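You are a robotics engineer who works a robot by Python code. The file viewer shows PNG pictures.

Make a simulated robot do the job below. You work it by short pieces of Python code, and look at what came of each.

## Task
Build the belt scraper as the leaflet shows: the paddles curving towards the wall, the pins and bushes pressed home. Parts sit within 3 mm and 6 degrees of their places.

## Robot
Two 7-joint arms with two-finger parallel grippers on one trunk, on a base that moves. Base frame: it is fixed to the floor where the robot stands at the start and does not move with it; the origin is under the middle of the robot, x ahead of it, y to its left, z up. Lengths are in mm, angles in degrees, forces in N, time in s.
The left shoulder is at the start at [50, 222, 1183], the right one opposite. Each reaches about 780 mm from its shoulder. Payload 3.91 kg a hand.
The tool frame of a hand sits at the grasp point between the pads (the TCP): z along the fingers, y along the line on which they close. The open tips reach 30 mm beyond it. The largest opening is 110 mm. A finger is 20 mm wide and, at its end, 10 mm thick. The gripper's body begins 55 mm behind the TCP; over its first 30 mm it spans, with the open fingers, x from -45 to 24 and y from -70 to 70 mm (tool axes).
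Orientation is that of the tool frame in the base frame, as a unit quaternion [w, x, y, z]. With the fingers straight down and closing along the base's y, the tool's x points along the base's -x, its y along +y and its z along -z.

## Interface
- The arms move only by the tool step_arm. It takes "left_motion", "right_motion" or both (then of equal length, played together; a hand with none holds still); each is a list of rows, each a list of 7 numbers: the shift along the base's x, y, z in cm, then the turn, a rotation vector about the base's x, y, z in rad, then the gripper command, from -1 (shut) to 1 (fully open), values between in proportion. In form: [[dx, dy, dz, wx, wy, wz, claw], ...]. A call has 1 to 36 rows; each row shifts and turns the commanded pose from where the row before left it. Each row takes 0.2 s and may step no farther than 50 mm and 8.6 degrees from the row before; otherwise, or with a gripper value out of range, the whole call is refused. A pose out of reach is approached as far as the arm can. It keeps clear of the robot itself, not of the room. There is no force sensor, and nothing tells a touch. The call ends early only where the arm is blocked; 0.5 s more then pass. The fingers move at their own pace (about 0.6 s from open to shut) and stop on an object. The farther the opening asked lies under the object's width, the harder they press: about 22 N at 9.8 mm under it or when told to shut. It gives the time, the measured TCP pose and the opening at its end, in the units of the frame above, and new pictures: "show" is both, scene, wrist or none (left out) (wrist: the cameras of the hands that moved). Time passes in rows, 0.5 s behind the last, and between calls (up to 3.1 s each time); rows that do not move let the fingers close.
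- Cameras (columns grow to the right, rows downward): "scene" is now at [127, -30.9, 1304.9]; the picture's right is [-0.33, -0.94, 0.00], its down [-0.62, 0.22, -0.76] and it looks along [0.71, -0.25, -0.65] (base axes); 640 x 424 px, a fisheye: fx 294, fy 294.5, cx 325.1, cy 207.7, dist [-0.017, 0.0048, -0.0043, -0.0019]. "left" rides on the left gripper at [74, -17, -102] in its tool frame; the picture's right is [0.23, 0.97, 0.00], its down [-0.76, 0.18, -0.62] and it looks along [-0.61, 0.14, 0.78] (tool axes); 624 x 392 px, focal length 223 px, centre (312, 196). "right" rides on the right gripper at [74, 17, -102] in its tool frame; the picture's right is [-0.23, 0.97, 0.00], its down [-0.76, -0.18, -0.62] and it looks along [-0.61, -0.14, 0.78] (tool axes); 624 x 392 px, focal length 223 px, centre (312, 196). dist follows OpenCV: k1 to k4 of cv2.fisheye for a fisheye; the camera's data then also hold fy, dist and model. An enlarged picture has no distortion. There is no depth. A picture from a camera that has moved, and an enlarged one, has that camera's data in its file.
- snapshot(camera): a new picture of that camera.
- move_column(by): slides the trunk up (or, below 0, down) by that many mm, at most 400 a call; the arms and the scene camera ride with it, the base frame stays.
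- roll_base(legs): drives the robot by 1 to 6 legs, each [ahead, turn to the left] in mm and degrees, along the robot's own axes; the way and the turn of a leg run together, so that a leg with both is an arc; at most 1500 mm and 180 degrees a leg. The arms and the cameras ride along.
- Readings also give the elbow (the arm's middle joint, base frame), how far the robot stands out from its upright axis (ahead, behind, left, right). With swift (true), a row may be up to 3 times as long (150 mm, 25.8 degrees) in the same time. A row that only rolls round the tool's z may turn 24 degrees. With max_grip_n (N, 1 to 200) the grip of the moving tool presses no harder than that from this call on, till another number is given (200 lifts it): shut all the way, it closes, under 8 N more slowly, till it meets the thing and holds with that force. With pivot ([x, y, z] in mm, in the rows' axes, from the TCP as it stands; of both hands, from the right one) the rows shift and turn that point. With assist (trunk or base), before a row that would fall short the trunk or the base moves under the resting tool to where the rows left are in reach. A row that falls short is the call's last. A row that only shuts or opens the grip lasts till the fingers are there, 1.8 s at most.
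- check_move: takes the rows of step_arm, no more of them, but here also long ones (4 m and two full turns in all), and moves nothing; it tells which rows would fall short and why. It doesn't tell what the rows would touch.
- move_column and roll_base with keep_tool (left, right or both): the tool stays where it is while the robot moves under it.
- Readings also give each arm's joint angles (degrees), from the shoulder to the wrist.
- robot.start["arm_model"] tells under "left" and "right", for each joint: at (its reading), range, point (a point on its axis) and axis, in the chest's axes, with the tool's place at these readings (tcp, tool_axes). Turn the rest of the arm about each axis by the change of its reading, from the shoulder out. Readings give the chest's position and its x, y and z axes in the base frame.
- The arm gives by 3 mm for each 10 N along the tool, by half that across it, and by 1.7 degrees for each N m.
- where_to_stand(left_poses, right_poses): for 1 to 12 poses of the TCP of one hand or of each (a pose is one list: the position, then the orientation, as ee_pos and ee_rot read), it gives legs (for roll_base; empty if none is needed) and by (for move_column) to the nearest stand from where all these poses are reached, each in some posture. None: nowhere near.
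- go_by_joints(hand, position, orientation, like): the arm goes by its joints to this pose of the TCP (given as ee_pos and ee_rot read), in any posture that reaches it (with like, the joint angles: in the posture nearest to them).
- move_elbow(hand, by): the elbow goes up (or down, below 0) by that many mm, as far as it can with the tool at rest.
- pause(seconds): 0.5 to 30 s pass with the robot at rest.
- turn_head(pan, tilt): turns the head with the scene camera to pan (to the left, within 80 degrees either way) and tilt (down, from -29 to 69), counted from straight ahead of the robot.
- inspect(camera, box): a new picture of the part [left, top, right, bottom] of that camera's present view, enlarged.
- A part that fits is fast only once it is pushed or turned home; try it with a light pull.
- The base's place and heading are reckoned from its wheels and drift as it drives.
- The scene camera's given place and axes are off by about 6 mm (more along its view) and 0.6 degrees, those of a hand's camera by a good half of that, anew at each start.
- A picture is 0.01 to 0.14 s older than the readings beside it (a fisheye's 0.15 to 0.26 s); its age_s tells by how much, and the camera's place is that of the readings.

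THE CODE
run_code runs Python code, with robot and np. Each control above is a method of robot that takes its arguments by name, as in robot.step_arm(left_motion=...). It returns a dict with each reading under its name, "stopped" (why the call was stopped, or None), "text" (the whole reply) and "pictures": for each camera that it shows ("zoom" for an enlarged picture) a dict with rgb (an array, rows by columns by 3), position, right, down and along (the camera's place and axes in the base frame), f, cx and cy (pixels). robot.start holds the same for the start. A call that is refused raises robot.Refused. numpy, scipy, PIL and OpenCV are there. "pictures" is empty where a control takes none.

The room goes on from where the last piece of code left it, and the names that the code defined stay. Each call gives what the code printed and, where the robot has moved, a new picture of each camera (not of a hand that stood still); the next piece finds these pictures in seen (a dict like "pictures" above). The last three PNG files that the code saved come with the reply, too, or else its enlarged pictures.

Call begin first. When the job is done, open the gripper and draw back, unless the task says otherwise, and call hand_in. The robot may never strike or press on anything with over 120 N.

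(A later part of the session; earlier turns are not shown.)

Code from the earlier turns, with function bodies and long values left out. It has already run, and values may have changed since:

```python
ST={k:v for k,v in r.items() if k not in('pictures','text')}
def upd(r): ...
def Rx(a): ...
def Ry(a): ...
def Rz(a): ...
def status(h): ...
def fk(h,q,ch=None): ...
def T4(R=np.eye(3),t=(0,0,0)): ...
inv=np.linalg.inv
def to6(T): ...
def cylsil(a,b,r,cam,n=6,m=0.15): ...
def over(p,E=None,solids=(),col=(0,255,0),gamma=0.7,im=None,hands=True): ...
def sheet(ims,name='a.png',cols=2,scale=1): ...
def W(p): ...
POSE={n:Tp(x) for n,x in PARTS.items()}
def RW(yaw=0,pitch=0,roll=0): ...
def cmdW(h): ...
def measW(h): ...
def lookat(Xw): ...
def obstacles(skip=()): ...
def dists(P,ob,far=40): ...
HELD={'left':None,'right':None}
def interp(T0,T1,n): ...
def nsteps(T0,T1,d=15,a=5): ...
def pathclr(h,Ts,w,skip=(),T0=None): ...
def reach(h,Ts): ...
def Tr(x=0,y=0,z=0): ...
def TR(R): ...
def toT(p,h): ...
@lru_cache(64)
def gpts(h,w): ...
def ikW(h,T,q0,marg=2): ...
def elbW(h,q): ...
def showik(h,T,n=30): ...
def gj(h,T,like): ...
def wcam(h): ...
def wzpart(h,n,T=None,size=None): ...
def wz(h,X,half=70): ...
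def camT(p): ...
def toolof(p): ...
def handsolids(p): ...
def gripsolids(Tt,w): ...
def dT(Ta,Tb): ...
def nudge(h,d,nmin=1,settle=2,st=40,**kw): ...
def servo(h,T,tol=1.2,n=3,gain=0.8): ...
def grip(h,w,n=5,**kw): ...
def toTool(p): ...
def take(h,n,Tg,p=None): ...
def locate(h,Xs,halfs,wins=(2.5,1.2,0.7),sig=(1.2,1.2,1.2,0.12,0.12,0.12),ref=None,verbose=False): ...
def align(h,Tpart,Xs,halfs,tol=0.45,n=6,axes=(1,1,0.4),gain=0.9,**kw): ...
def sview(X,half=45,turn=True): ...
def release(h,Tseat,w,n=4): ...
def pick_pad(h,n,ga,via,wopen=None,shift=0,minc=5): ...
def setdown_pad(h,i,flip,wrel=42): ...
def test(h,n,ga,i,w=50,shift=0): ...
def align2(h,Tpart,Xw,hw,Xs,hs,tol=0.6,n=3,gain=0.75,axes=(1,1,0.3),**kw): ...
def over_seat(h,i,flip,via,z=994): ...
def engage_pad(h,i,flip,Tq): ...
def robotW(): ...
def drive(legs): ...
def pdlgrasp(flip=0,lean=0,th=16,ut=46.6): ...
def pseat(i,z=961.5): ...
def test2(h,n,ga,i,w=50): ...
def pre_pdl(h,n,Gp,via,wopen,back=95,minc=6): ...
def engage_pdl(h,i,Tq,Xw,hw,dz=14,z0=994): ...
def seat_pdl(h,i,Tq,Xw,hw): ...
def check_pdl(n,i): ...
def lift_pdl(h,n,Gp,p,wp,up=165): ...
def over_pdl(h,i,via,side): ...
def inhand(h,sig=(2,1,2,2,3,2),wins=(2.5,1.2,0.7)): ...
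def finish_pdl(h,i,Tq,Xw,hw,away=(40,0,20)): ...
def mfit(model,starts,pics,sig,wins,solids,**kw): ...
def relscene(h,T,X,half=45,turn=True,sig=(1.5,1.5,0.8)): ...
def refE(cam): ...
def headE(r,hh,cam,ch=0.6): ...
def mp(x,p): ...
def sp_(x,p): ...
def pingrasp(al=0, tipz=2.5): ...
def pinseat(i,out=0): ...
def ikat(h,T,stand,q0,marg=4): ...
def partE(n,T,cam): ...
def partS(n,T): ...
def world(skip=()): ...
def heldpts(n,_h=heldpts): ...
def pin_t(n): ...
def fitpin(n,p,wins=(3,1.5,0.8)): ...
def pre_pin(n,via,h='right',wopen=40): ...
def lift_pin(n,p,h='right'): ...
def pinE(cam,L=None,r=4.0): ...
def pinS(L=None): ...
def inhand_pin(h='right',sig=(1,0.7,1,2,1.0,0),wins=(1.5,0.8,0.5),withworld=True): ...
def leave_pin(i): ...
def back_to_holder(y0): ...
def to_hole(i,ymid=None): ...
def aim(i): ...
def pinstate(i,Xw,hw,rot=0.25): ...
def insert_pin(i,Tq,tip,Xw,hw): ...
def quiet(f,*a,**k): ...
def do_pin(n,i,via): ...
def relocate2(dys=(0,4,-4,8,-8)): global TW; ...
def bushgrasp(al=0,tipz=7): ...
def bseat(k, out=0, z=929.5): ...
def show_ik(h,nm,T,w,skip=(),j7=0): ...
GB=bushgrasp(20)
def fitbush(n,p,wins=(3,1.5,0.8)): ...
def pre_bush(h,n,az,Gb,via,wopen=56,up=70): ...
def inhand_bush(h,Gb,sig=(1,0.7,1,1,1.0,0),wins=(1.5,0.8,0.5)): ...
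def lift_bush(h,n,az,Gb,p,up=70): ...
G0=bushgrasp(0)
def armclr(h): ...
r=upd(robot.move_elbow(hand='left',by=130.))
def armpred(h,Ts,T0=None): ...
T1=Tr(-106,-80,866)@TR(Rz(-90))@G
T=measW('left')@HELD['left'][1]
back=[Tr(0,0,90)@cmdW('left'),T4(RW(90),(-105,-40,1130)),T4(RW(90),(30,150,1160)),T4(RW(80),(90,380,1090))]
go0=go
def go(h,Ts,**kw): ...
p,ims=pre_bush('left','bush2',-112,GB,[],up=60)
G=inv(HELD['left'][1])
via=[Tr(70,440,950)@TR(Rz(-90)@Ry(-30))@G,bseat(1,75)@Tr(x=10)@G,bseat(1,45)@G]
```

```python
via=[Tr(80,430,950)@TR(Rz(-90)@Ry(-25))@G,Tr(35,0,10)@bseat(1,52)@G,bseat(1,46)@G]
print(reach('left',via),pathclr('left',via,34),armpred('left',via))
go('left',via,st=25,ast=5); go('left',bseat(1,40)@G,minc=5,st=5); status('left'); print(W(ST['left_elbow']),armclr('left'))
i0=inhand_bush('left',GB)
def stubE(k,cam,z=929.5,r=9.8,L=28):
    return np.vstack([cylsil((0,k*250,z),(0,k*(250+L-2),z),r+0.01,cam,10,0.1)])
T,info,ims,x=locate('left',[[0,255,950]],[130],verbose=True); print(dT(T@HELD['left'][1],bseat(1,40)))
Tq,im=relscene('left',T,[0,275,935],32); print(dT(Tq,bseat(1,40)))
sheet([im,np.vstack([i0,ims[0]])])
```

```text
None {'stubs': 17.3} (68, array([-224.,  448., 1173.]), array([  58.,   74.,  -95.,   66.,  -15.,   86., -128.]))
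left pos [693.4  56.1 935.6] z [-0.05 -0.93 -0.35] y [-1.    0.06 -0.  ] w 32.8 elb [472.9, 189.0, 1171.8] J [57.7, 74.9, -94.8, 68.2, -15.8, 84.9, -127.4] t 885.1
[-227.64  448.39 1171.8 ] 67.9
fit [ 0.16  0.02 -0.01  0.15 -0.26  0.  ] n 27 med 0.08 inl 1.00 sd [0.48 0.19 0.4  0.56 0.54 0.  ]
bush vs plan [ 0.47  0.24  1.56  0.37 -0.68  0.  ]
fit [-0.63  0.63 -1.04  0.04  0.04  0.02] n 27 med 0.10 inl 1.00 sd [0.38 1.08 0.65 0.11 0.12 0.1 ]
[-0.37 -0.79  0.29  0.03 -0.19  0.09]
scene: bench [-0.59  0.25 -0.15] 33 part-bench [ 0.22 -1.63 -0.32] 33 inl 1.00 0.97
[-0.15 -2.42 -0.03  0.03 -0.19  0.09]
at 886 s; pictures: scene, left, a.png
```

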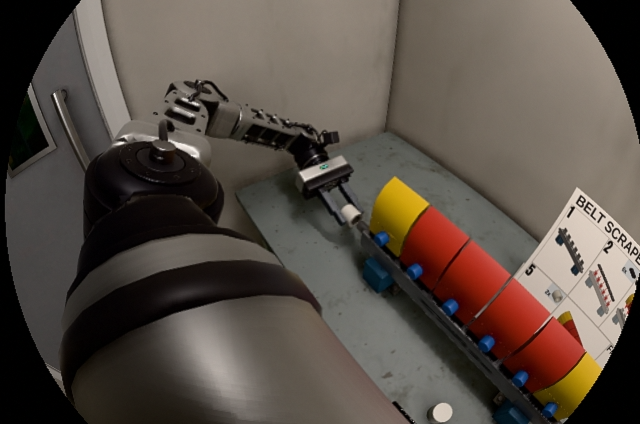

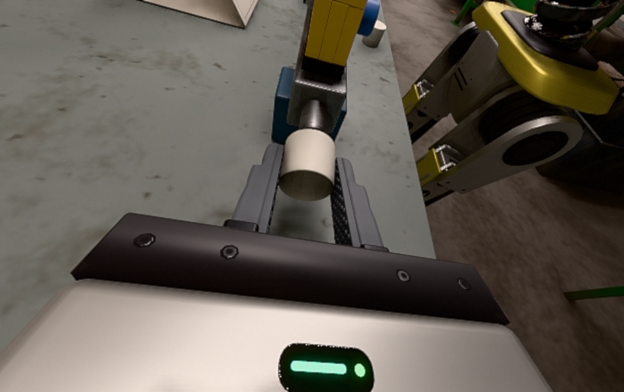

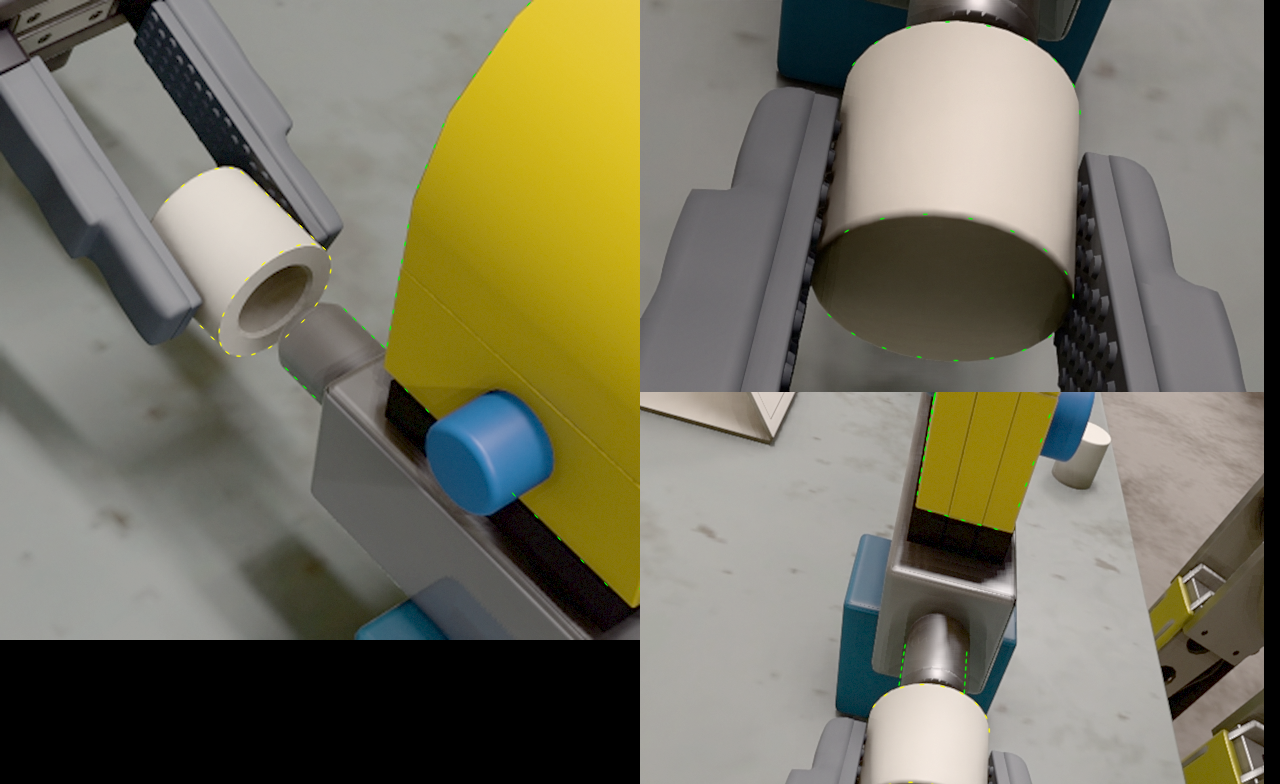

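```python
import inspect as _i
print(status('left'))
print(np.round(to6(measW('left')),2), np.round(to6(cmdW('left')),2))
print(HELD['left'][0], np.round(HELD['left'][1],2))
print(np.round(bseat(1,40),2)); print(np.round(bseat(1),2))
p=robot.snapshot(camera='left')
from PIL import Image
Image.fromarray(p['pictures']['left']['rgb']).save('a.png')
p=robot.snapshot(camera='scene')
Image.fromarray(p['pictures']['scene']['rgb']).save('b.png')
```

```text
left pos [693.4  56.5 935.6] z [-0.05 -0.93 -0.35] y [-1.    0.05 -0.  ] w 32.8 elb [472.9, 189.0, 1171.8] J [57.7, 74.9, -94.8, 68.2, -15.8, 84.9, -127.4] t 886.2
None
[ -0.61 327.42 935.6   84.02 -84.46  58.28] [ -0.03 326.99 936.32  83.84 -84.17  58.25]
bush2 [[ 0.94 -0.   -0.35  6.75]
 [ 0.   -1.    0.01 -0.24]
 [-0.35 -0.01 -0.94 36.97]
 [ 0.    0.    0.    1.  ]]
[[  0.    1.    0.    0. ]
 [  0.    0.    1.  290. ]
 [  1.    0.    0.  929.5]
 [  0.    0.    0.    1. ]]
[[  0.    1.    0.    0. ]
 [  0.    0.    1.  250. ]
 [  1.    0.    0.  929.5]
 [  0.    0.    0.    1. ]]
at 886 s; pictures: a.png, b.png
```

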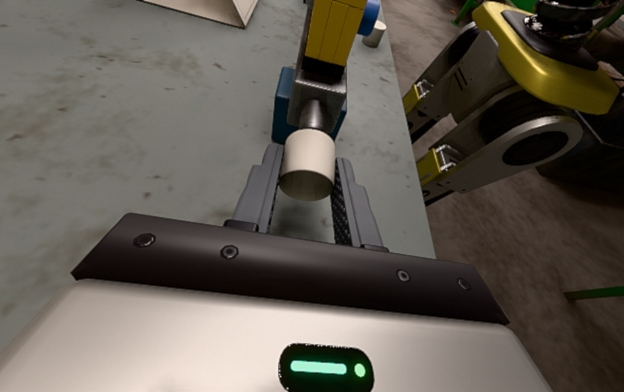

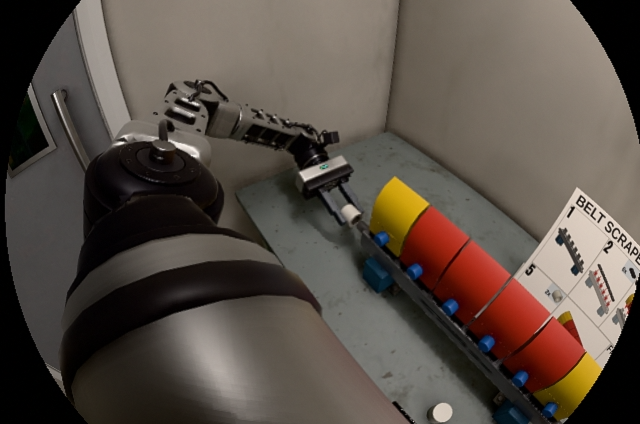

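```python
def lag(h):
    d=dT(cmdW(h),measW(h)); print('meas',np.round(measW(h)[:3,3],1),'lag',np.round(d,2),'w',ST[h+'_grip_width'],'stop',ST.get('stopped')); return d
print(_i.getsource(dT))
lag('left')
nudge('left',[0.2,-9,-0.2],st=3); lag('left')
nudge('left',[0,-7,0],st=1.5); lag('left')
T,info,ims,x=locate('left',[[0,255,950]],[130]); print('err',dT(bseat(1,24),T@HELD['left'][1]))
Tq,im=relscene('left',T,[0,275,935],32,turn=False); print(dT(bseat(1,24),Tq))
p=wz('left',[0,280,930],50)
sheet([ims[0],im,Image.fromarray(p['rgb'])])
```

```text
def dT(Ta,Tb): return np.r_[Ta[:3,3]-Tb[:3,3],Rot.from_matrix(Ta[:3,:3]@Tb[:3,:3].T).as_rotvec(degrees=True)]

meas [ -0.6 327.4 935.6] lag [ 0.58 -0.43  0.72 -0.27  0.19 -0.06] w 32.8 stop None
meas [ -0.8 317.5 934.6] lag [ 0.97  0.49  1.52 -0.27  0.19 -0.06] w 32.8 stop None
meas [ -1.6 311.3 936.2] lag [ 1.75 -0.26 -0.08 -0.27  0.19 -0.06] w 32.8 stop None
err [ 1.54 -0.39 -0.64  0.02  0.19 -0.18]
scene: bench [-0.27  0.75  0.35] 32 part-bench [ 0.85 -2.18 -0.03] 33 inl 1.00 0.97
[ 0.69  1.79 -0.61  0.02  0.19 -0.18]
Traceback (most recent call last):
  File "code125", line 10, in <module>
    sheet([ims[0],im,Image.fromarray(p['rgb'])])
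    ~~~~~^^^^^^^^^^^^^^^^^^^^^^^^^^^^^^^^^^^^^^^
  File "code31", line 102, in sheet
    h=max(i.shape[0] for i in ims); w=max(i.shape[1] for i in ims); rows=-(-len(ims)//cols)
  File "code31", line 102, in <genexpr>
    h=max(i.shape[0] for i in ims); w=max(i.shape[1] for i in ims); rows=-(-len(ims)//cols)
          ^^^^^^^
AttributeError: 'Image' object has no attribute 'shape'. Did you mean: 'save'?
at 890 s; pictures: scene, left, 1441_zoom.png, 1443_zoom.png, 1444_zoom.png
```

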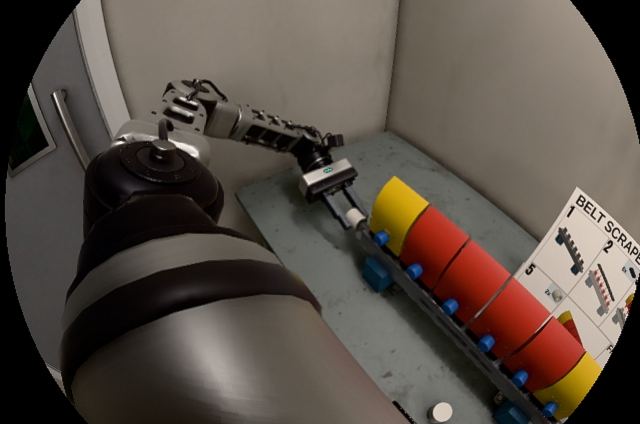

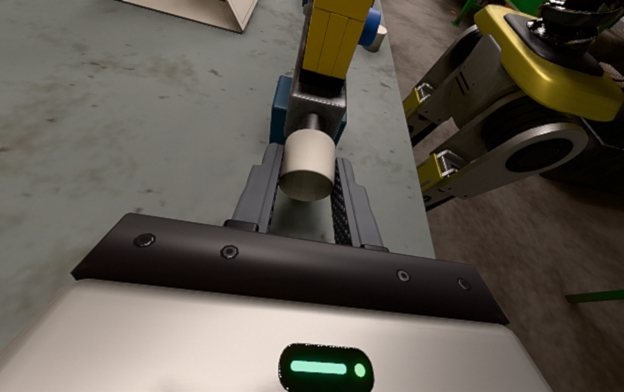

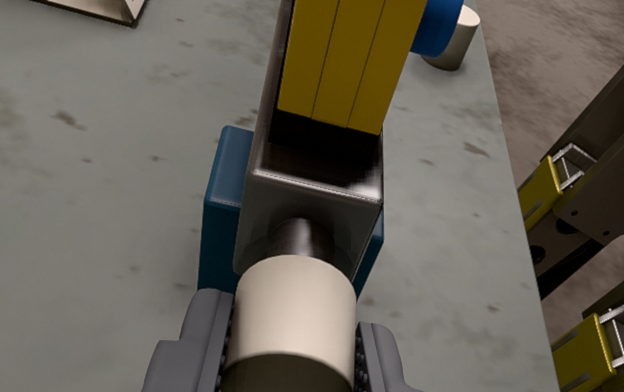

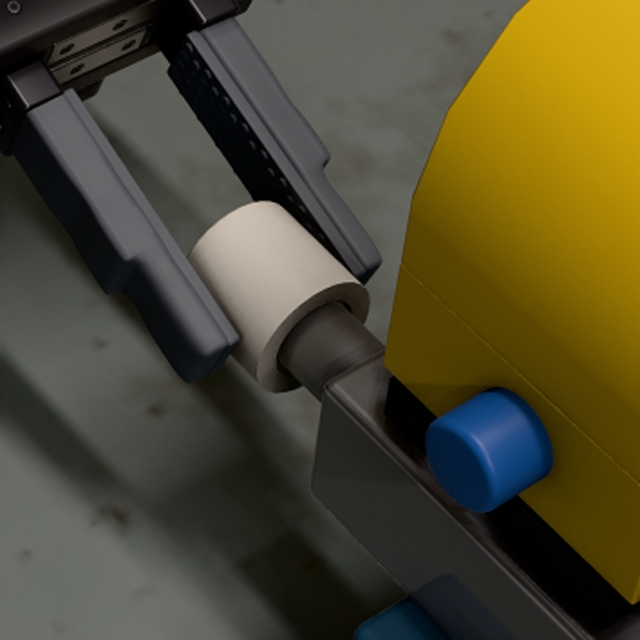

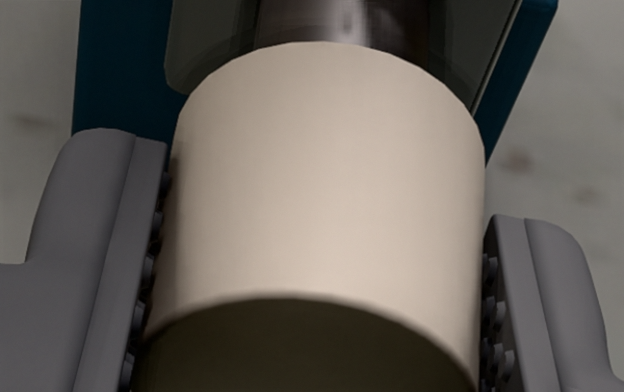

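```python
nudge('left',[0.3,-12,-0.2],st=2); lag('left')
T,info,ims,x=locate('left',[[0,255,950]],[130]); print('err',dT(bseat(1,12),T@HELD['left'][1]))
i1=inhand_bush('left',GB)
Tq,im=relscene('left',T,[0,270,935],32,turn=False); print(dT(bseat(1,12),Tq))
sheet([ims[0],im,i1])
```

```text
meas [ -1.  299.5 935.7] lag [ 1.44 -0.48  0.22 -0.34  0.08  0.22] w 32.8 stop None
err [ 0.14  1.03 -0.42  0.    0.09  0.02]
fit [ 0.19  0.05  0.25  0.08 -0.02  0.  ] n 25 med 0.11 inl 1.00 sd [0.49 0.21 0.4  0.59 0.52 0.  ]
bush vs plan [ 0.66  0.31  1.81  0.45 -0.7   0.  ]
scene: bench [ 0.04  1.13 -0.1 ] 27 part-bench [-0.   -1.83  0.01] 26 inl 1.00 1.00
[ 0.06  2.61 -0.63  0.03  0.09 -0.06]
at 893 s; pictures: scene, left, a.png
```

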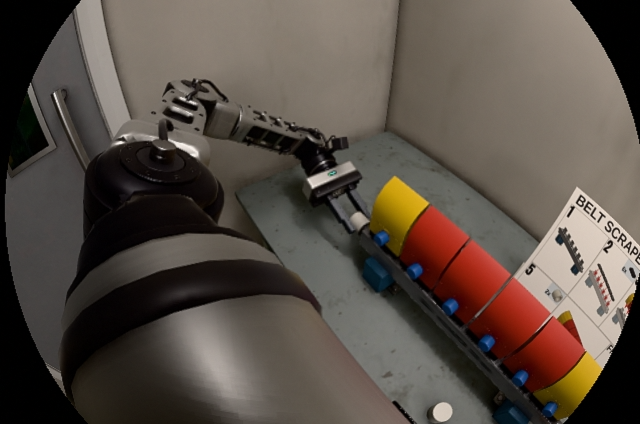

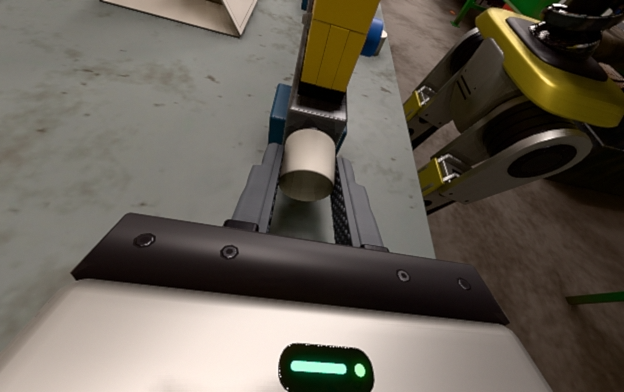

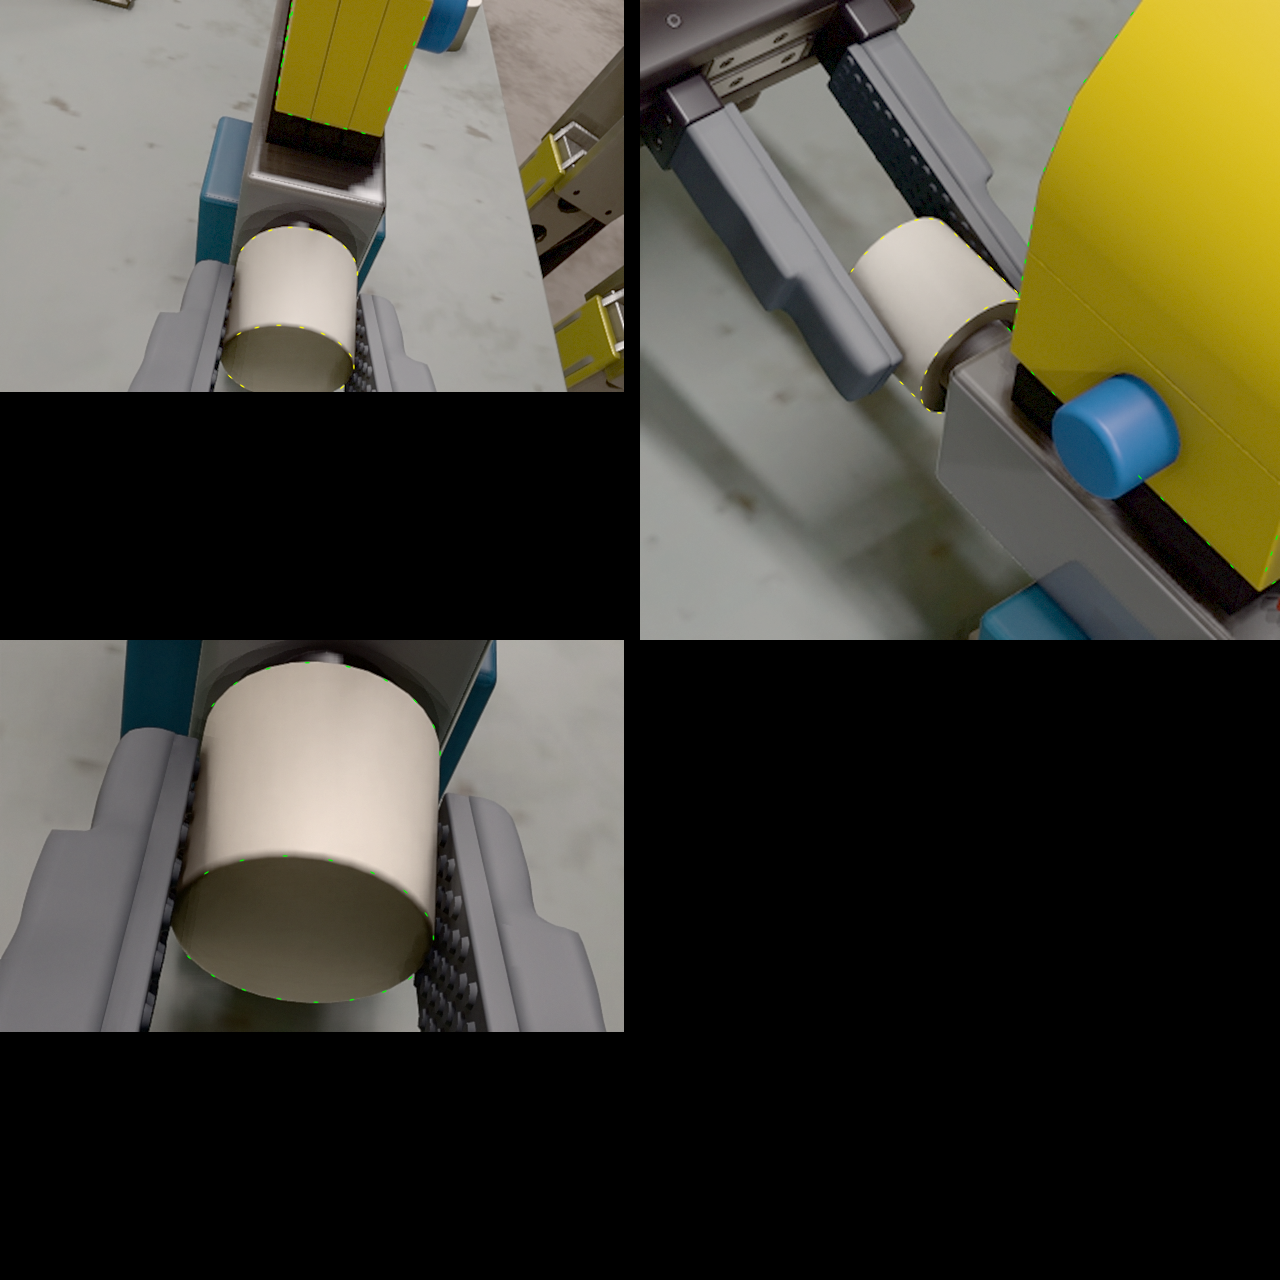

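```python
for d in (4,3,2,2,2):
    nudge('left',[0,-d,0],st=1.5); print(np.round(cmdW('left')[1,3],1),end=' '); lag('left')
T,info,ims,x=locate('left',[[0,255,950]],[130]); 
i1=inhand_bush('left',GB); print('err',dT(bseat(1),T@HELD['left'][1]))
Tq,im=relscene('left',T,[0,265,935],32,turn=False); print(dT(bseat(1),Tq))
sheet([ims[0],i1,im])
```

```text
295.0 meas [ -1.3 296.1 936. ] lag [ 1.77 -1.15 -0.08 -0.27  0.15  0.17] w 32.8 stop None
292.0 meas [ -1.6 291.7 936.7] lag [ 2.05  0.27 -0.78 -0.27  0.19 -0.06] w 32.8 stop None
290.0 meas [ -1.2 291.4 936. ] lag [ 1.63 -1.46 -0.08 -0.45  0.1   0.1 ] w 32.8 stop None
288.0 meas [ -0.5 288.4 936.3] lag [ 0.97 -0.39 -0.38 -0.46  0.23  0.01] w 32.8 stop None
286.0 meas [ -1.  288.6 936.4] lag [ 1.48 -2.56 -0.48 -0.03  0.08 -0.08] w 32.8 stop None
fit [ 0.09 -0.01  0.07  0.15 -0.22  0.  ] n 25 med 0.08 inl 1.00 sd [0.49 0.21 0.4  0.58 0.53 0.  ]
bush vs plan [ 0.82  0.35  1.89  0.6  -0.92  0.  ]
err [ 0.51 -1.12 -0.75  0.47  0.04 -0.54]
scene: bench [-0.44  0.52  0.71] 30 part-bench [ 0.2  -0.88 -0.15] 12 inl 0.97 1.00
[ 0.32 -0.24 -0.61  0.47  0.04 -0.54]
at 899 s; pictures: scene, left, a.png
```

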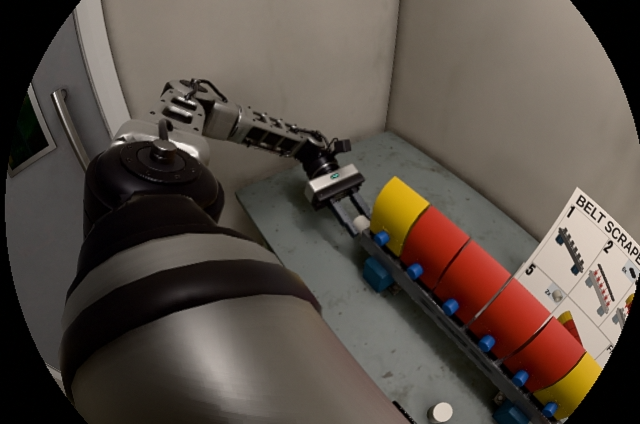

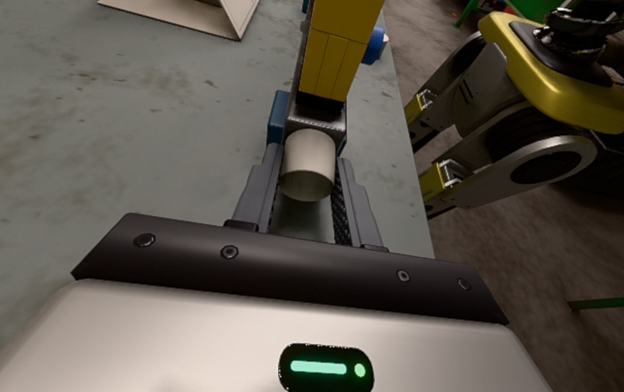

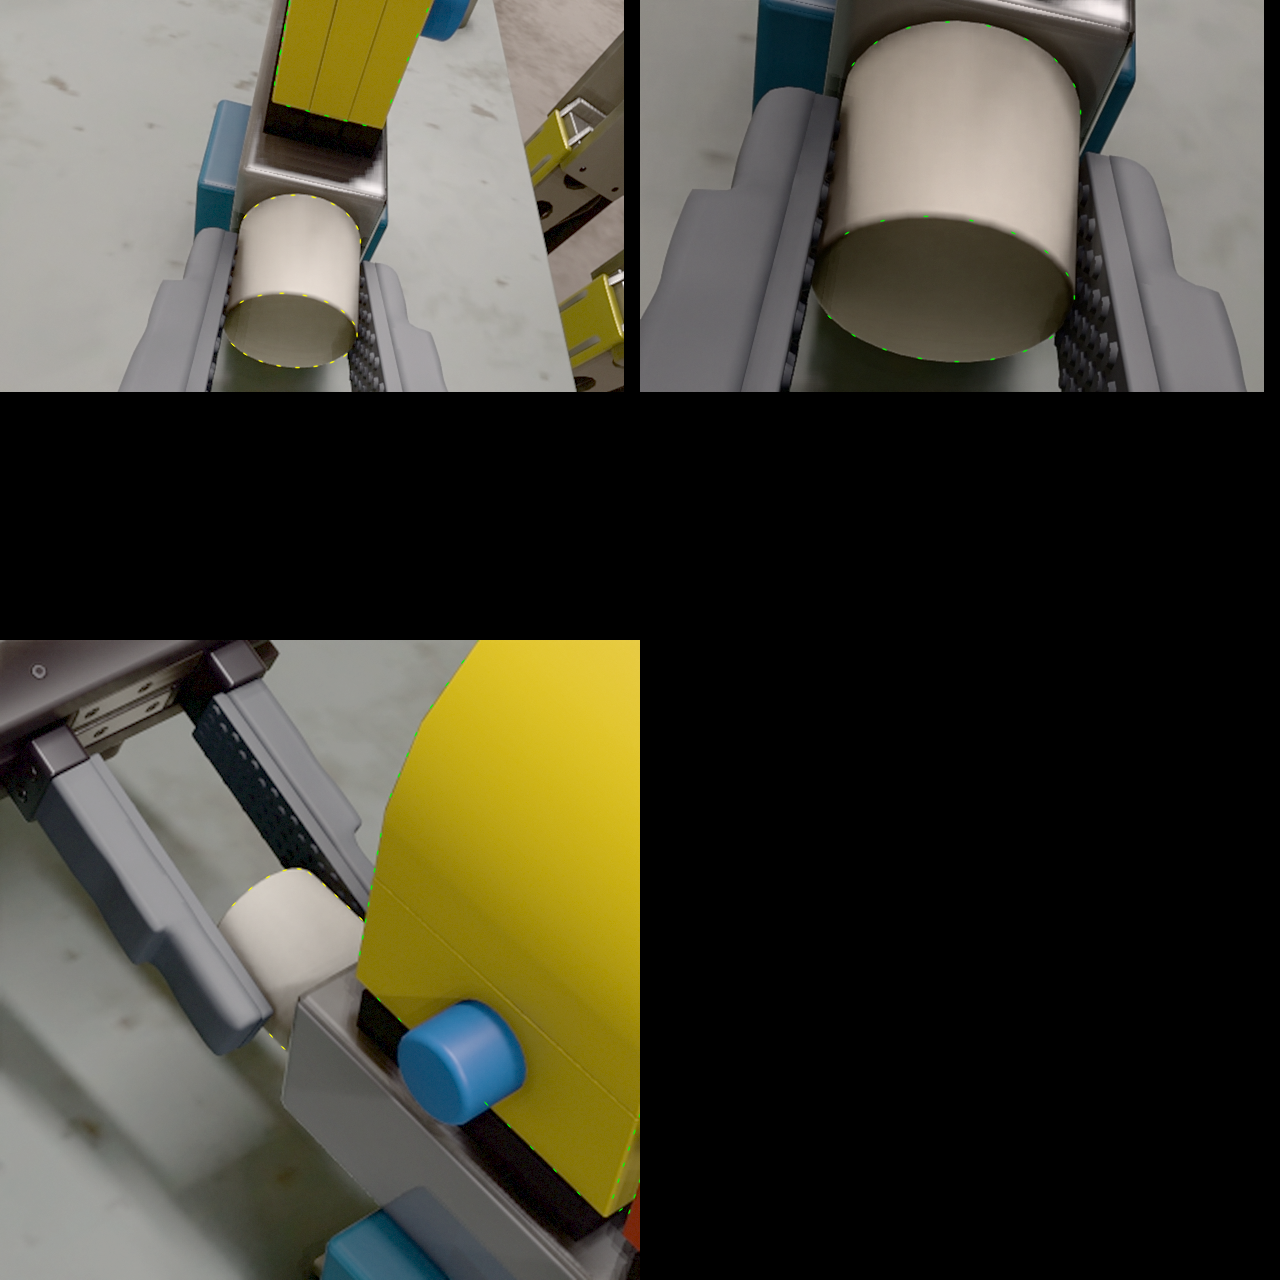

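```python
for d in (2,2,2):
    nudge('left',[0,-d,0],st=1); print(np.round(cmdW('left')[1,3],1),end=' '); lag('left')
    T,info,ims,x=locate('left',[[0,255,950]],[130]); 
    i1=inhand_bush('left',GB); print('err',dT(bseat(1),T@HELD['left'][1]))
sheet([ims[0],i1])
```

```text
284.0 meas [ -1.2 289.4 937. ] lag [ 1.63 -5.45 -1.08 -0.09  0.05 -0.26] w 32.8 stop None
fit [ 0.05  0.02  0.03 -0.01 -0.12  0.  ] n 25 med 0.08 inl 1.00 sd [0.49 0.21 0.4  0.59 0.52 0.  ]
bush vs plan [ 0.91  0.37  1.92  0.6  -1.03 -0.  ]
err [ 0.54 -2.14 -1.49  0.53  0.02 -0.66]
282.0 meas [ -1.2 289.4 937. ] lag [ 1.63 -7.45 -1.08 -0.34  0.07 -0.37] w 32.8 stop None
fit [ 0.02 -0.01  0.01  0.02 -0.07  0.  ] n 25 med 0.08 inl 1.00 sd [0.49 0.21 0.4  0.59 0.52 0.  ]
bush vs plan [ 0.95  0.37  1.93  0.61 -1.1  -0.  ]
err [ 0.47 -1.45 -1.03  0.44  0.08 -0.77]
280.0 meas [ -1.2 289.4 937. ] lag [ 1.63 -9.45 -1.08 -0.27  0.1  -0.19] w 32.8 stop None
fit [ 0.02 -0.    0.    0.02 -0.09  0.  ] n 25 med 0.08 inl 1.00 sd [0.49 0.21 0.4  0.58 0.52 0.  ]
bush vs plan [ 1.    0.37  1.93  0.63 -1.19 -0.  ]
err [ 0.43 -1.48 -1.07  0.54  0.1  -0.7 ]
at 901 s; pictures: scene, a.png
```

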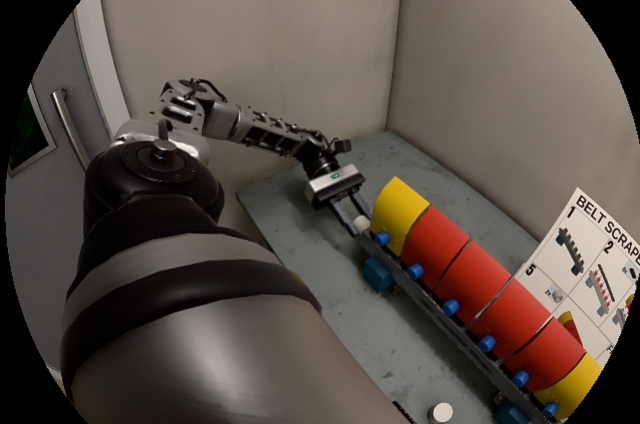

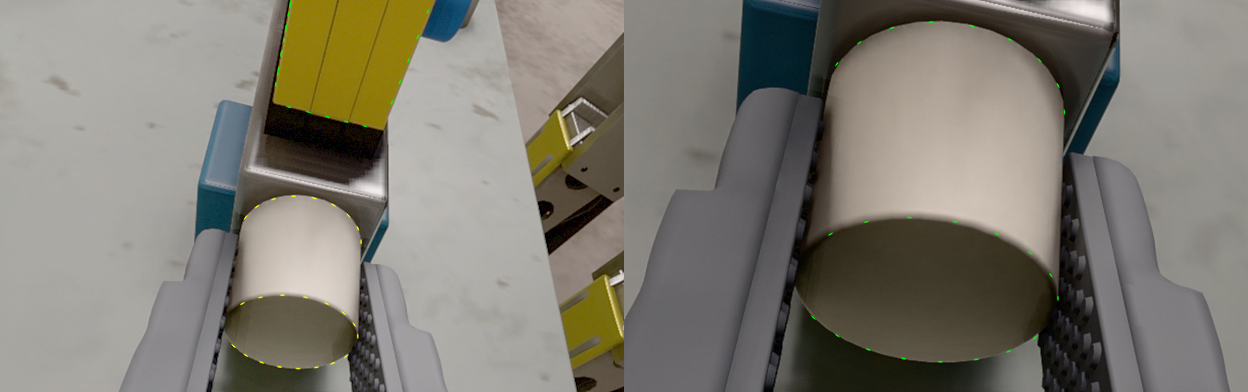

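```python
nudge('left',[0,8.5,0],st=2); print(np.round(cmdW('left')[1,3],1),end=' '); lag('left')
T,info,ims,x=locate('left',[[0,255,950]],[130]); print('err',dT(bseat(1),T@HELD['left'][1]))
for d in (2,1.2):
    nudge('left',[0,d,0],st=1); print(np.round(cmdW('left')[1,3],1),end=' '); lag('left')
    T,info,ims,x=locate('left',[[0,255,950]],[130]); 
    i1=inhand_bush('left',GB); print('err',dT(bseat(1),T@HELD['left'][1]))
p=wz('left',[0,250,946],28)
sheet([ims[0],p['rgb']])
```

```text
288.5 meas [ -1.2 289.4 937. ] lag [ 1.63 -0.95 -1.08 -0.27  0.1  -0.19] w 32.8 stop None
err [ 0.47 -1.47 -1.03  0.55  0.1  -0.68]
290.5 meas [ -1.1 289.5 937. ] lag [ 1.53  1.04 -1.08 -0.27  0.1  -0.19] w 32.8 stop None
fit [ 0.02  0.01 -0.    0.03  0.01  0.  ] n 25 med 0.08 inl 1.00 sd [0.49 0.21 0.4  0.59 0.52 0.  ]
bush vs plan [ 1.02  0.39  1.93  0.66 -1.18 -0.  ]
err [ 0.47 -1.73 -1.22  0.56  0.1  -0.7 ]
291.7 meas [ -1.2 289.4 936.9] lag [ 1.63  2.25 -0.98 -0.27  0.14 -0.42] w 32.8 stop None
fit [ 0.01  0.02  0.    0.03 -0.03  0.  ] n 25 med 0.08 inl 1.00 sd [0.49 0.21 0.4  0.59 0.52 0.  ]
bush vs plan [ 1.04  0.42  1.93  0.7  -1.21 -0.  ]
err [ 0.48 -1.62 -1.15  0.63  0.11 -0.85]
at 905 s; pictures: scene, a.png
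```

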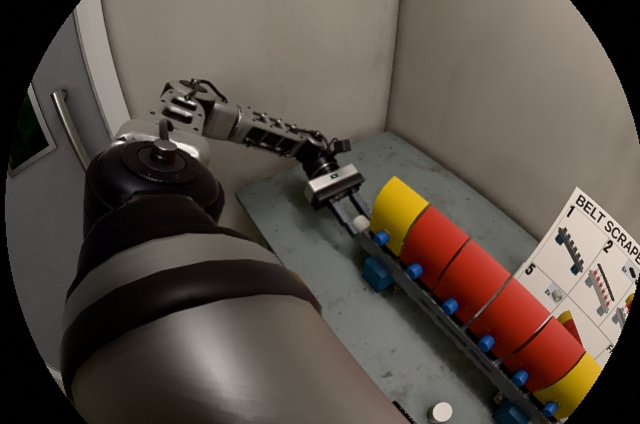

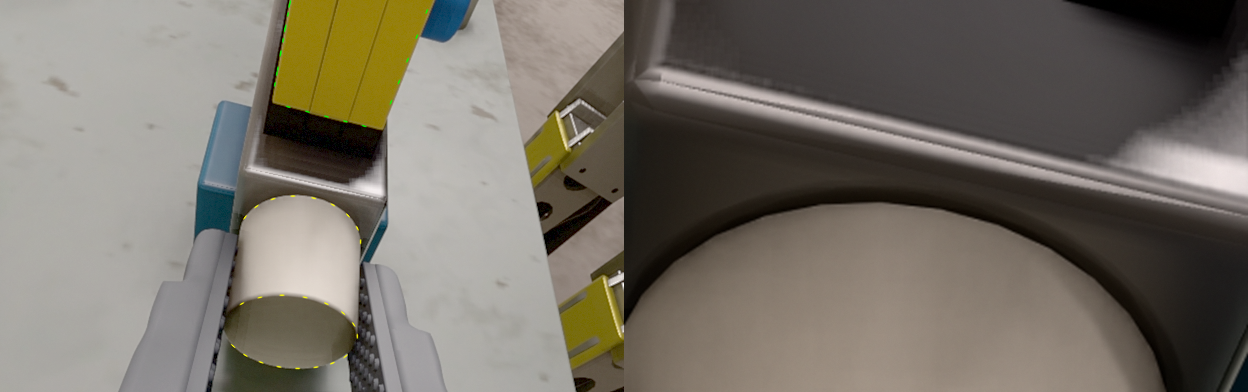

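```python
nudge('left',[0,1.2,0],st=1); print(np.round(cmdW('left')[1,3],1),end=' '); lag('left')
T,info,ims,x=locate('left',[[0,255,950]],[130]); print('err',dT(bseat(1),T@HELD['left'][1]))
nudge('left',[0,-13,0],st=2); print(np.round(cmdW('left')[1,3],1),end=' '); lag('left')
T,info,ims,x=locate('left',[[0,255,950]],[130]); print('err',dT(bseat(1),T@HELD['left'][1]))
nudge('left',[-1.2,8.5,0.6],st=2); print(np.round(cmdW('left')[1,3],1),end=' '); lag('left')
print(release('left',bseat(1),50))
Tl=cmdW('left')
go('left',Tl@Tr(z=-40),skip=('bush2',),st=10,minc=2); status('left'); print(armclr('left'))
p=wz('left',[0,260,935],50); q=sview([0,265,935],32,False)
sheet([p['rgb'],q['rgb']])
```

```text
292.9 meas [ -1.2 289.4 936.9] lag [ 1.63  3.45 -0.98 -0.16  0.08 -0.08] w 32.8 stop None
err [ 0.45 -2.39 -0.07  0.64  0.11 -0.65]
279.9 meas [ -1.2 289.4 937. ] lag [ 1.63 -9.55 -1.08 -0.32  0.05 -0.26] w 32.8 stop None
err [ 0.47 -2.84  0.1   0.46  0.03 -0.71]
288.4 meas [ -1.2 289.4 936.9] lag [ 0.43 -1.05 -0.38 -0.27  0.1  -0.19] w 32.8 stop None
50.0
left pos [691.6  55.7 948.6] z [-0.05 -0.94 -0.35] y [-1.    0.05  0.  ] w 50.0 elb [466.6, 190.5, 1180.2] J [57.0, 76.7, -91.7, 70.6, -16.9, 85.1, -125.0] t 911.6
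69.9
at 913 s; pictures: scene, left, a.png
```

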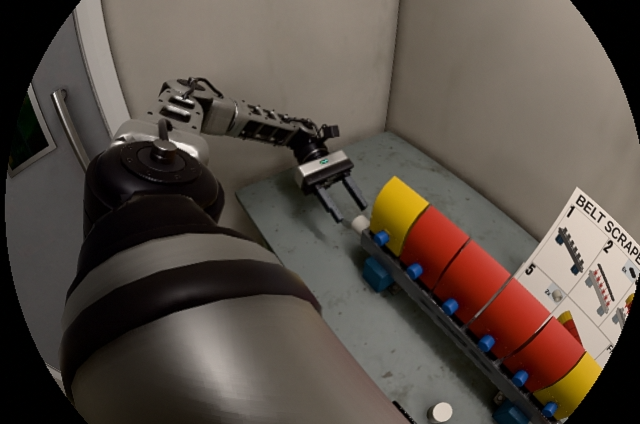

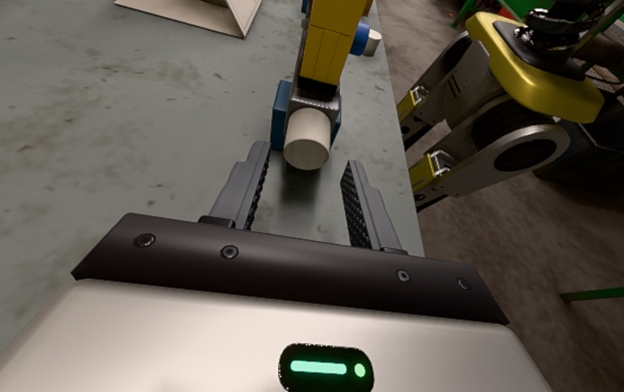

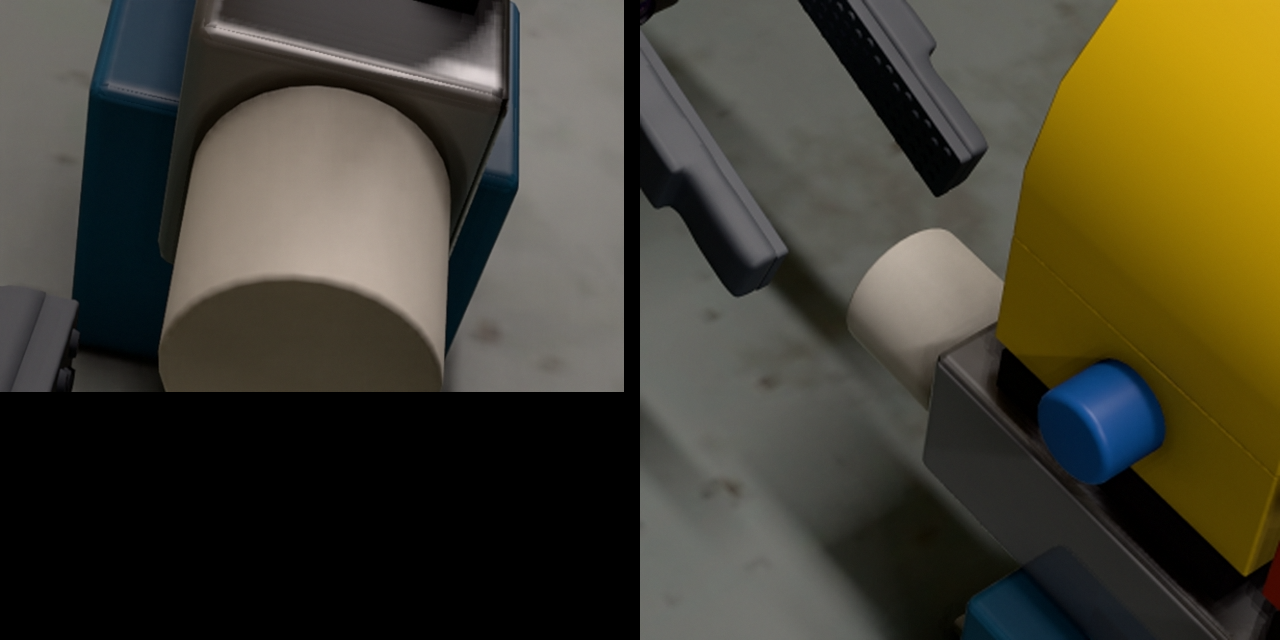

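```python
T0=cmdW('left')
def camat(h,R,c):
    off=np.array([74,-17 if h=='left' else 17,-102.]); return T4(R,np.array(c)-R@off)
R=Rx(52)@T0[:3,:3]; print(np.round(R,2))
Tv=camat('left',R,[-15,251,1135]); print(np.round(Tv[:3,3],1))
Tm=Tr(z=40)@T0
print(pathclr('left',[Tm,Tv],50), reach('left',[Tm,Tv]), armpred('left',[Tm,Tv]))
```

```text
[[-0.   -1.   -0.  ]
 [-0.95  0.   -0.3 ]
 [ 0.3   0.   -0.95]]
[ -32.3  290.8 1015.5]
{'stubs': 26.5, 'bush2': 19.2, 'Y1': 34.0} None (78, array([-295.,  462., 1225.]), array([ 74.,  92., -80., 119., -77.,  77., -65.]))
at 913 s; pictures: scene
```

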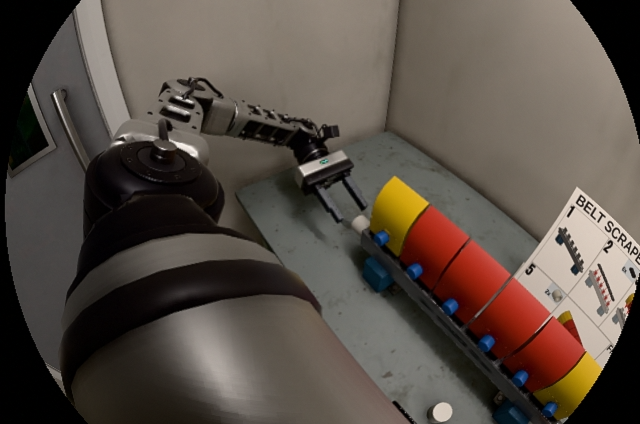

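```python
go('left',[Tm,Tv],st=20); status('left'); print(armclr('left'))
p=wz('left',[0,255,940],36); print(p['position']); p2=wz('left',[0,250,946],16)
sheet([p['rgb'],p2['rgb']])
```

```text
left pos [ 658.4   21.  1014.3] z [-0.02 -0.3  -0.95] y [-1.    0.06  0.  ] w 50.0 elb [408.9, 204.1, 1223.4] J [70.1, 91.5, -76.4, 119.9, -76.9, 76.5, -65.1] t 915.0
99
[ -18.07  249.29 1133.63]
at 915 s; pictures: scene, left, a.png
```

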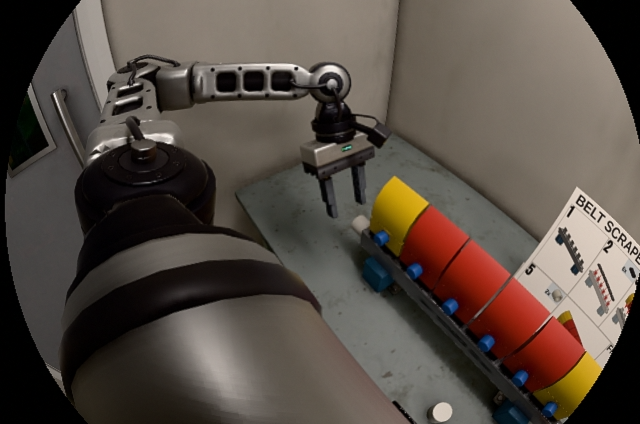

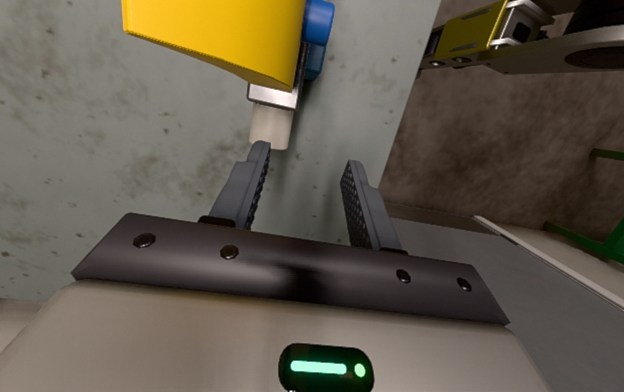

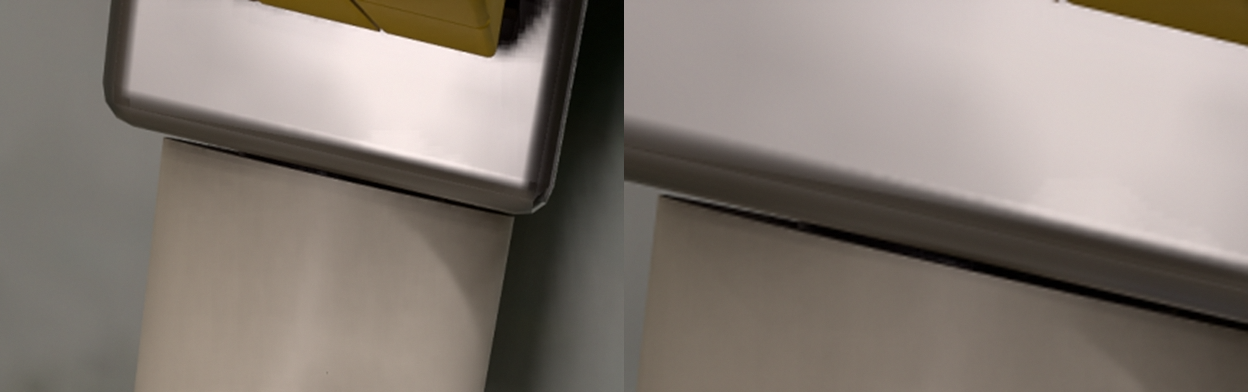

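```python
go('left',Tr(0,40,50)@cmdW('left'),st=25); status('left'); status('right')
print(np.round(POSE['bush1'],2)); print(np.round(cmdW('right'),2))
Tg=POSE['bush1']@TR(Rz(90))@GB
print(np.round(Tg,2))
for path in ([Tr(z=200)@Tg,Tr(z=70)@Tg,Tg],[Tr(z=250)@Tg,Tr(z=70)@Tg,Tg]):
    print(pathclr('right',path,56,('bush1',)), reach('right',path), armpred('right',path))
```

```text
left pos [ 660.3   61.  1065.5] z [-0.02 -0.3  -0.95] y [-1.    0.06  0.  ] w 50.0 elb [391.6, 208.3, 1230.8] J [73.9, 94.7, -70.6, 114.4, -70.7, 86.8, -71.2] t 916.1
right pos [ 553.9 -665.5 1132.9] z [ 0. -0. -1.] y [ 1.   -0.05  0.  ] w 34.2 elb [345.1, -829.3, 1211.3] J [125.9, 96.7, -99.1, 137.5, -72.5, 110.5, -45.1] t 916.1
[[   1.      0.      0.   -104.35]
 [   0.      1.      0.    -80.99]
 [   0.      0.      1.    850.  ]
 [   0.      0.      0.      1.  ]]
[[  -0.      1.      0.   -101.89]
 [   1.      0.     -0.   -401.76]
 [  -0.      0.     -1.   1130.5 ]
 [   0.      0.      0.      1.  ]]
[[   0.      1.     -0.   -104.35]
 [   0.94   -0.     -0.34  -74.22]
 [  -0.34    0.     -0.94  888.61]
 [   0.      0.      0.      1.  ]]
{'R1': 34.1, 'pin4': 18.2, 'R4': 34.1, 'R2': 37.3, 'pin5': 21.8, 'pin3': 36.2, 'bar': 27.4, 'padD': 32.2, 'table': 7.0, 'padE': 32.8, 'stubs': 37.4} right hand would fall short: row 2, 3, 4 (row 2: joint 4 at its end (1 is at the shoulder); short by 10.0 mm and 1.0 degrees; another posture of the arm reaches the last pose; with assist the robot looks for a place from which the rows are in reach) (54, array([  -8., -213., 1247.]), array([  97.,   -9., -127.,  110.,  -87.,   70.,   25.]))
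{'R1': 34.1, 'pin4': 18.2, 'R4': 34.1, 'R2': 37.3, 'pin5': 21.8, 'pin3': 36.2, 'bar': 27.4, 'padD': 32.2, 'table': 7.0, 'padE': 32.8, 'stubs': 37.4} right hand would fall short: row 3 (row 3: joint 4 at its end (1 is at the shoulder); short by 12.0 mm and 1.0 degrees; another posture of the arm reaches the last pose; with assist the robot looks for a place from which the rows are in reach) (55, array([ -10., -207., 1255.]), array([  98.,  -11., -128.,  110.,  -85.,   67.,   25.]))
at 916 s; pictures: scene, left
```

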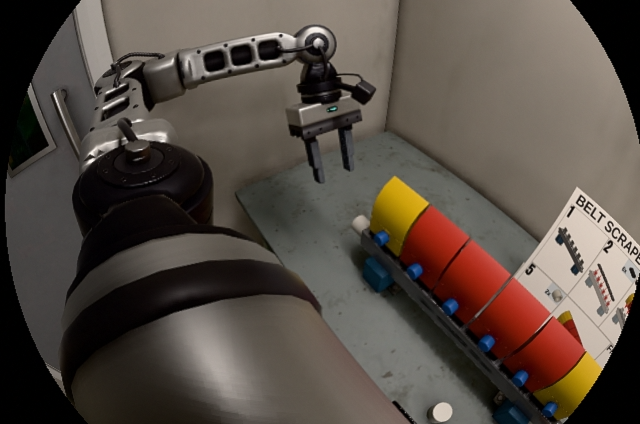

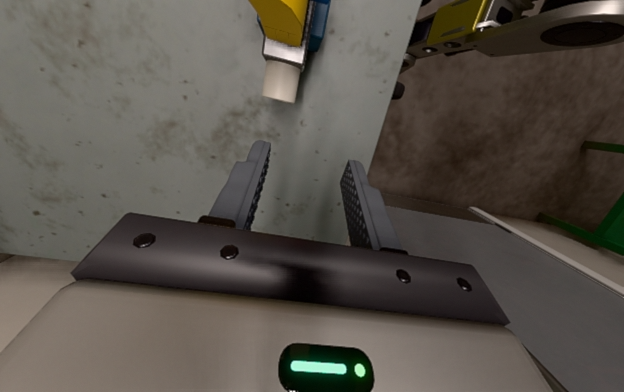

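```python
Tc=cmdW('right')
def Rt(a): return Rx(a)@Tc[:3,:3]
for nm,path in {
 'a':[T4(Rt(0),(-40,-380,1140)),T4(Rt(-10),(-20,-250,1140)),T4(Rt(-20),(-60,-100,1140)),T4(Rt(-20),(-104,-74,1100)),Tr(z=70)@Tg,Tg],
 'b':[T4(Rt(0),(-60,-380,1150)),T4(Rt(-20),(-50,-280,1150)),T4(Rt(-20),(-104,-74,1130)),Tr(z=70)@Tg,Tg],
 }.items():
    print(nm,pathclr('right',path,56,('bush1',)), reach('right',path))
    for k in range(1,len(path)+1): print('   ',armpred('right',path[:k]))
```

```text
a {'R1': 34.0, 'pin4': 18.2, 'R4': 34.1, 'R2': 37.3, 'pin5': 21.8, 'pin3': 36.2, 'bar': 27.4, 'padD': 32.2, 'table': 7.0, 'padE': 32.8, 'stubs': 37.4} None
    (99, array([-242., -572., 1255.]), array([ 123.,   82., -102.,  128.,  -73.,  104.,  -43.]))
    (99, array([-113., -490., 1330.]), array([ 121.,   49., -102.,  126.,  -70.,   98.,  -15.]))
    (99, array([ -43., -317., 1376.]), array([121.,  11., -99., 114., -60.,  96.,   7.]))
    (99, array([ -36., -275., 1367.]), array([ 119.,    3., -100.,  118.,  -61.,   90.,   17.]))
    (98, array([ -11., -235., 1292.]), array([ 105.,   -5., -118.,  116.,  -79.,   76.,   23.]))
    (53, array([  -8., -215., 1245.]), array([  96.,   -9., -127.,  110.,  -87.,   70.,   25.]))
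b {'R1': 34.0, 'pin4': 18.2, 'R4': 34.1, 'R2': 37.3, 'pin5': 21.8, 'pin3': 36.2, 'bar': 27.4, 'padD': 32.2, 'table': 7.0, 'padE': 32.8, 'stubs': 37.4} None
    (99, array([-254., -575., 1250.]), array([ 125.,   85., -100.,  131.,  -71.,  107.,  -41.]))
    (99, array([-122., -495., 1336.]), array([ 124.,   50., -102.,  132.,  -69.,  106.,  -11.]))
    (99, array([ -41., -282., 1377.]), array([121.,   5., -96., 116., -57.,  94.,  16.]))
    (98, array([ -10., -236., 1289.]), array([ 104.,   -5., -118.,  116.,  -80.,   76.,   24.]))
    (53, array([  -7., -217., 1243.]), array([  96.,   -9., -127.,  110.,  -88.,   71.,   25.]))
at 916 s; pictures: scene
```

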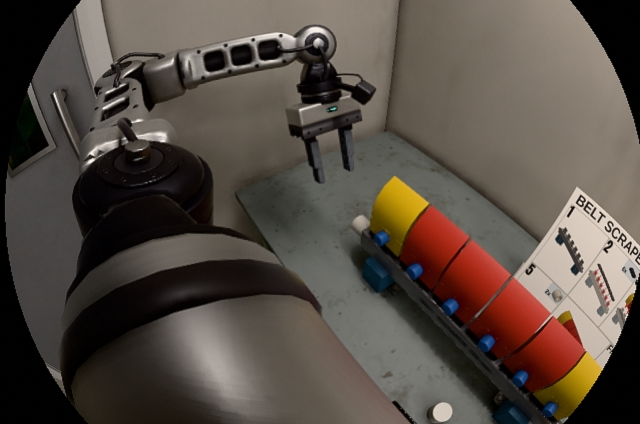

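```python
pathb=[T4(Rt(0),(-60,-380,1150)),T4(Rt(-20),(-50,-280,1150)),T4(Rt(-20),(-104,-74,1130))]
go('right',pathb,w=56,st=30); status('right'); print(W(ST['right_elbow']),armclr('right'))
print(armpred('right',[Tr(z=70)@Tg,Tg]))
lookat([-60,-80,950])
```

```text
right pos [ 569.9 -338.1 1131.5] z [-0.02 -0.34 -0.94] y [ 1.   -0.05  0.  ] w 56.3 elb [617.4, -547.6, 1388.0] J [123.1, 4.5, -97.4, 115.7, -56.1, 92.4, 14.6] t 919.5
[ -45.4  -279.79 1388.  ] 99
(54, array([ -11., -211., 1251.]), array([  97.,  -10., -128.,  110.,  -86.,   69.,   25.]))
at 921 s; pictures: scene, right
```

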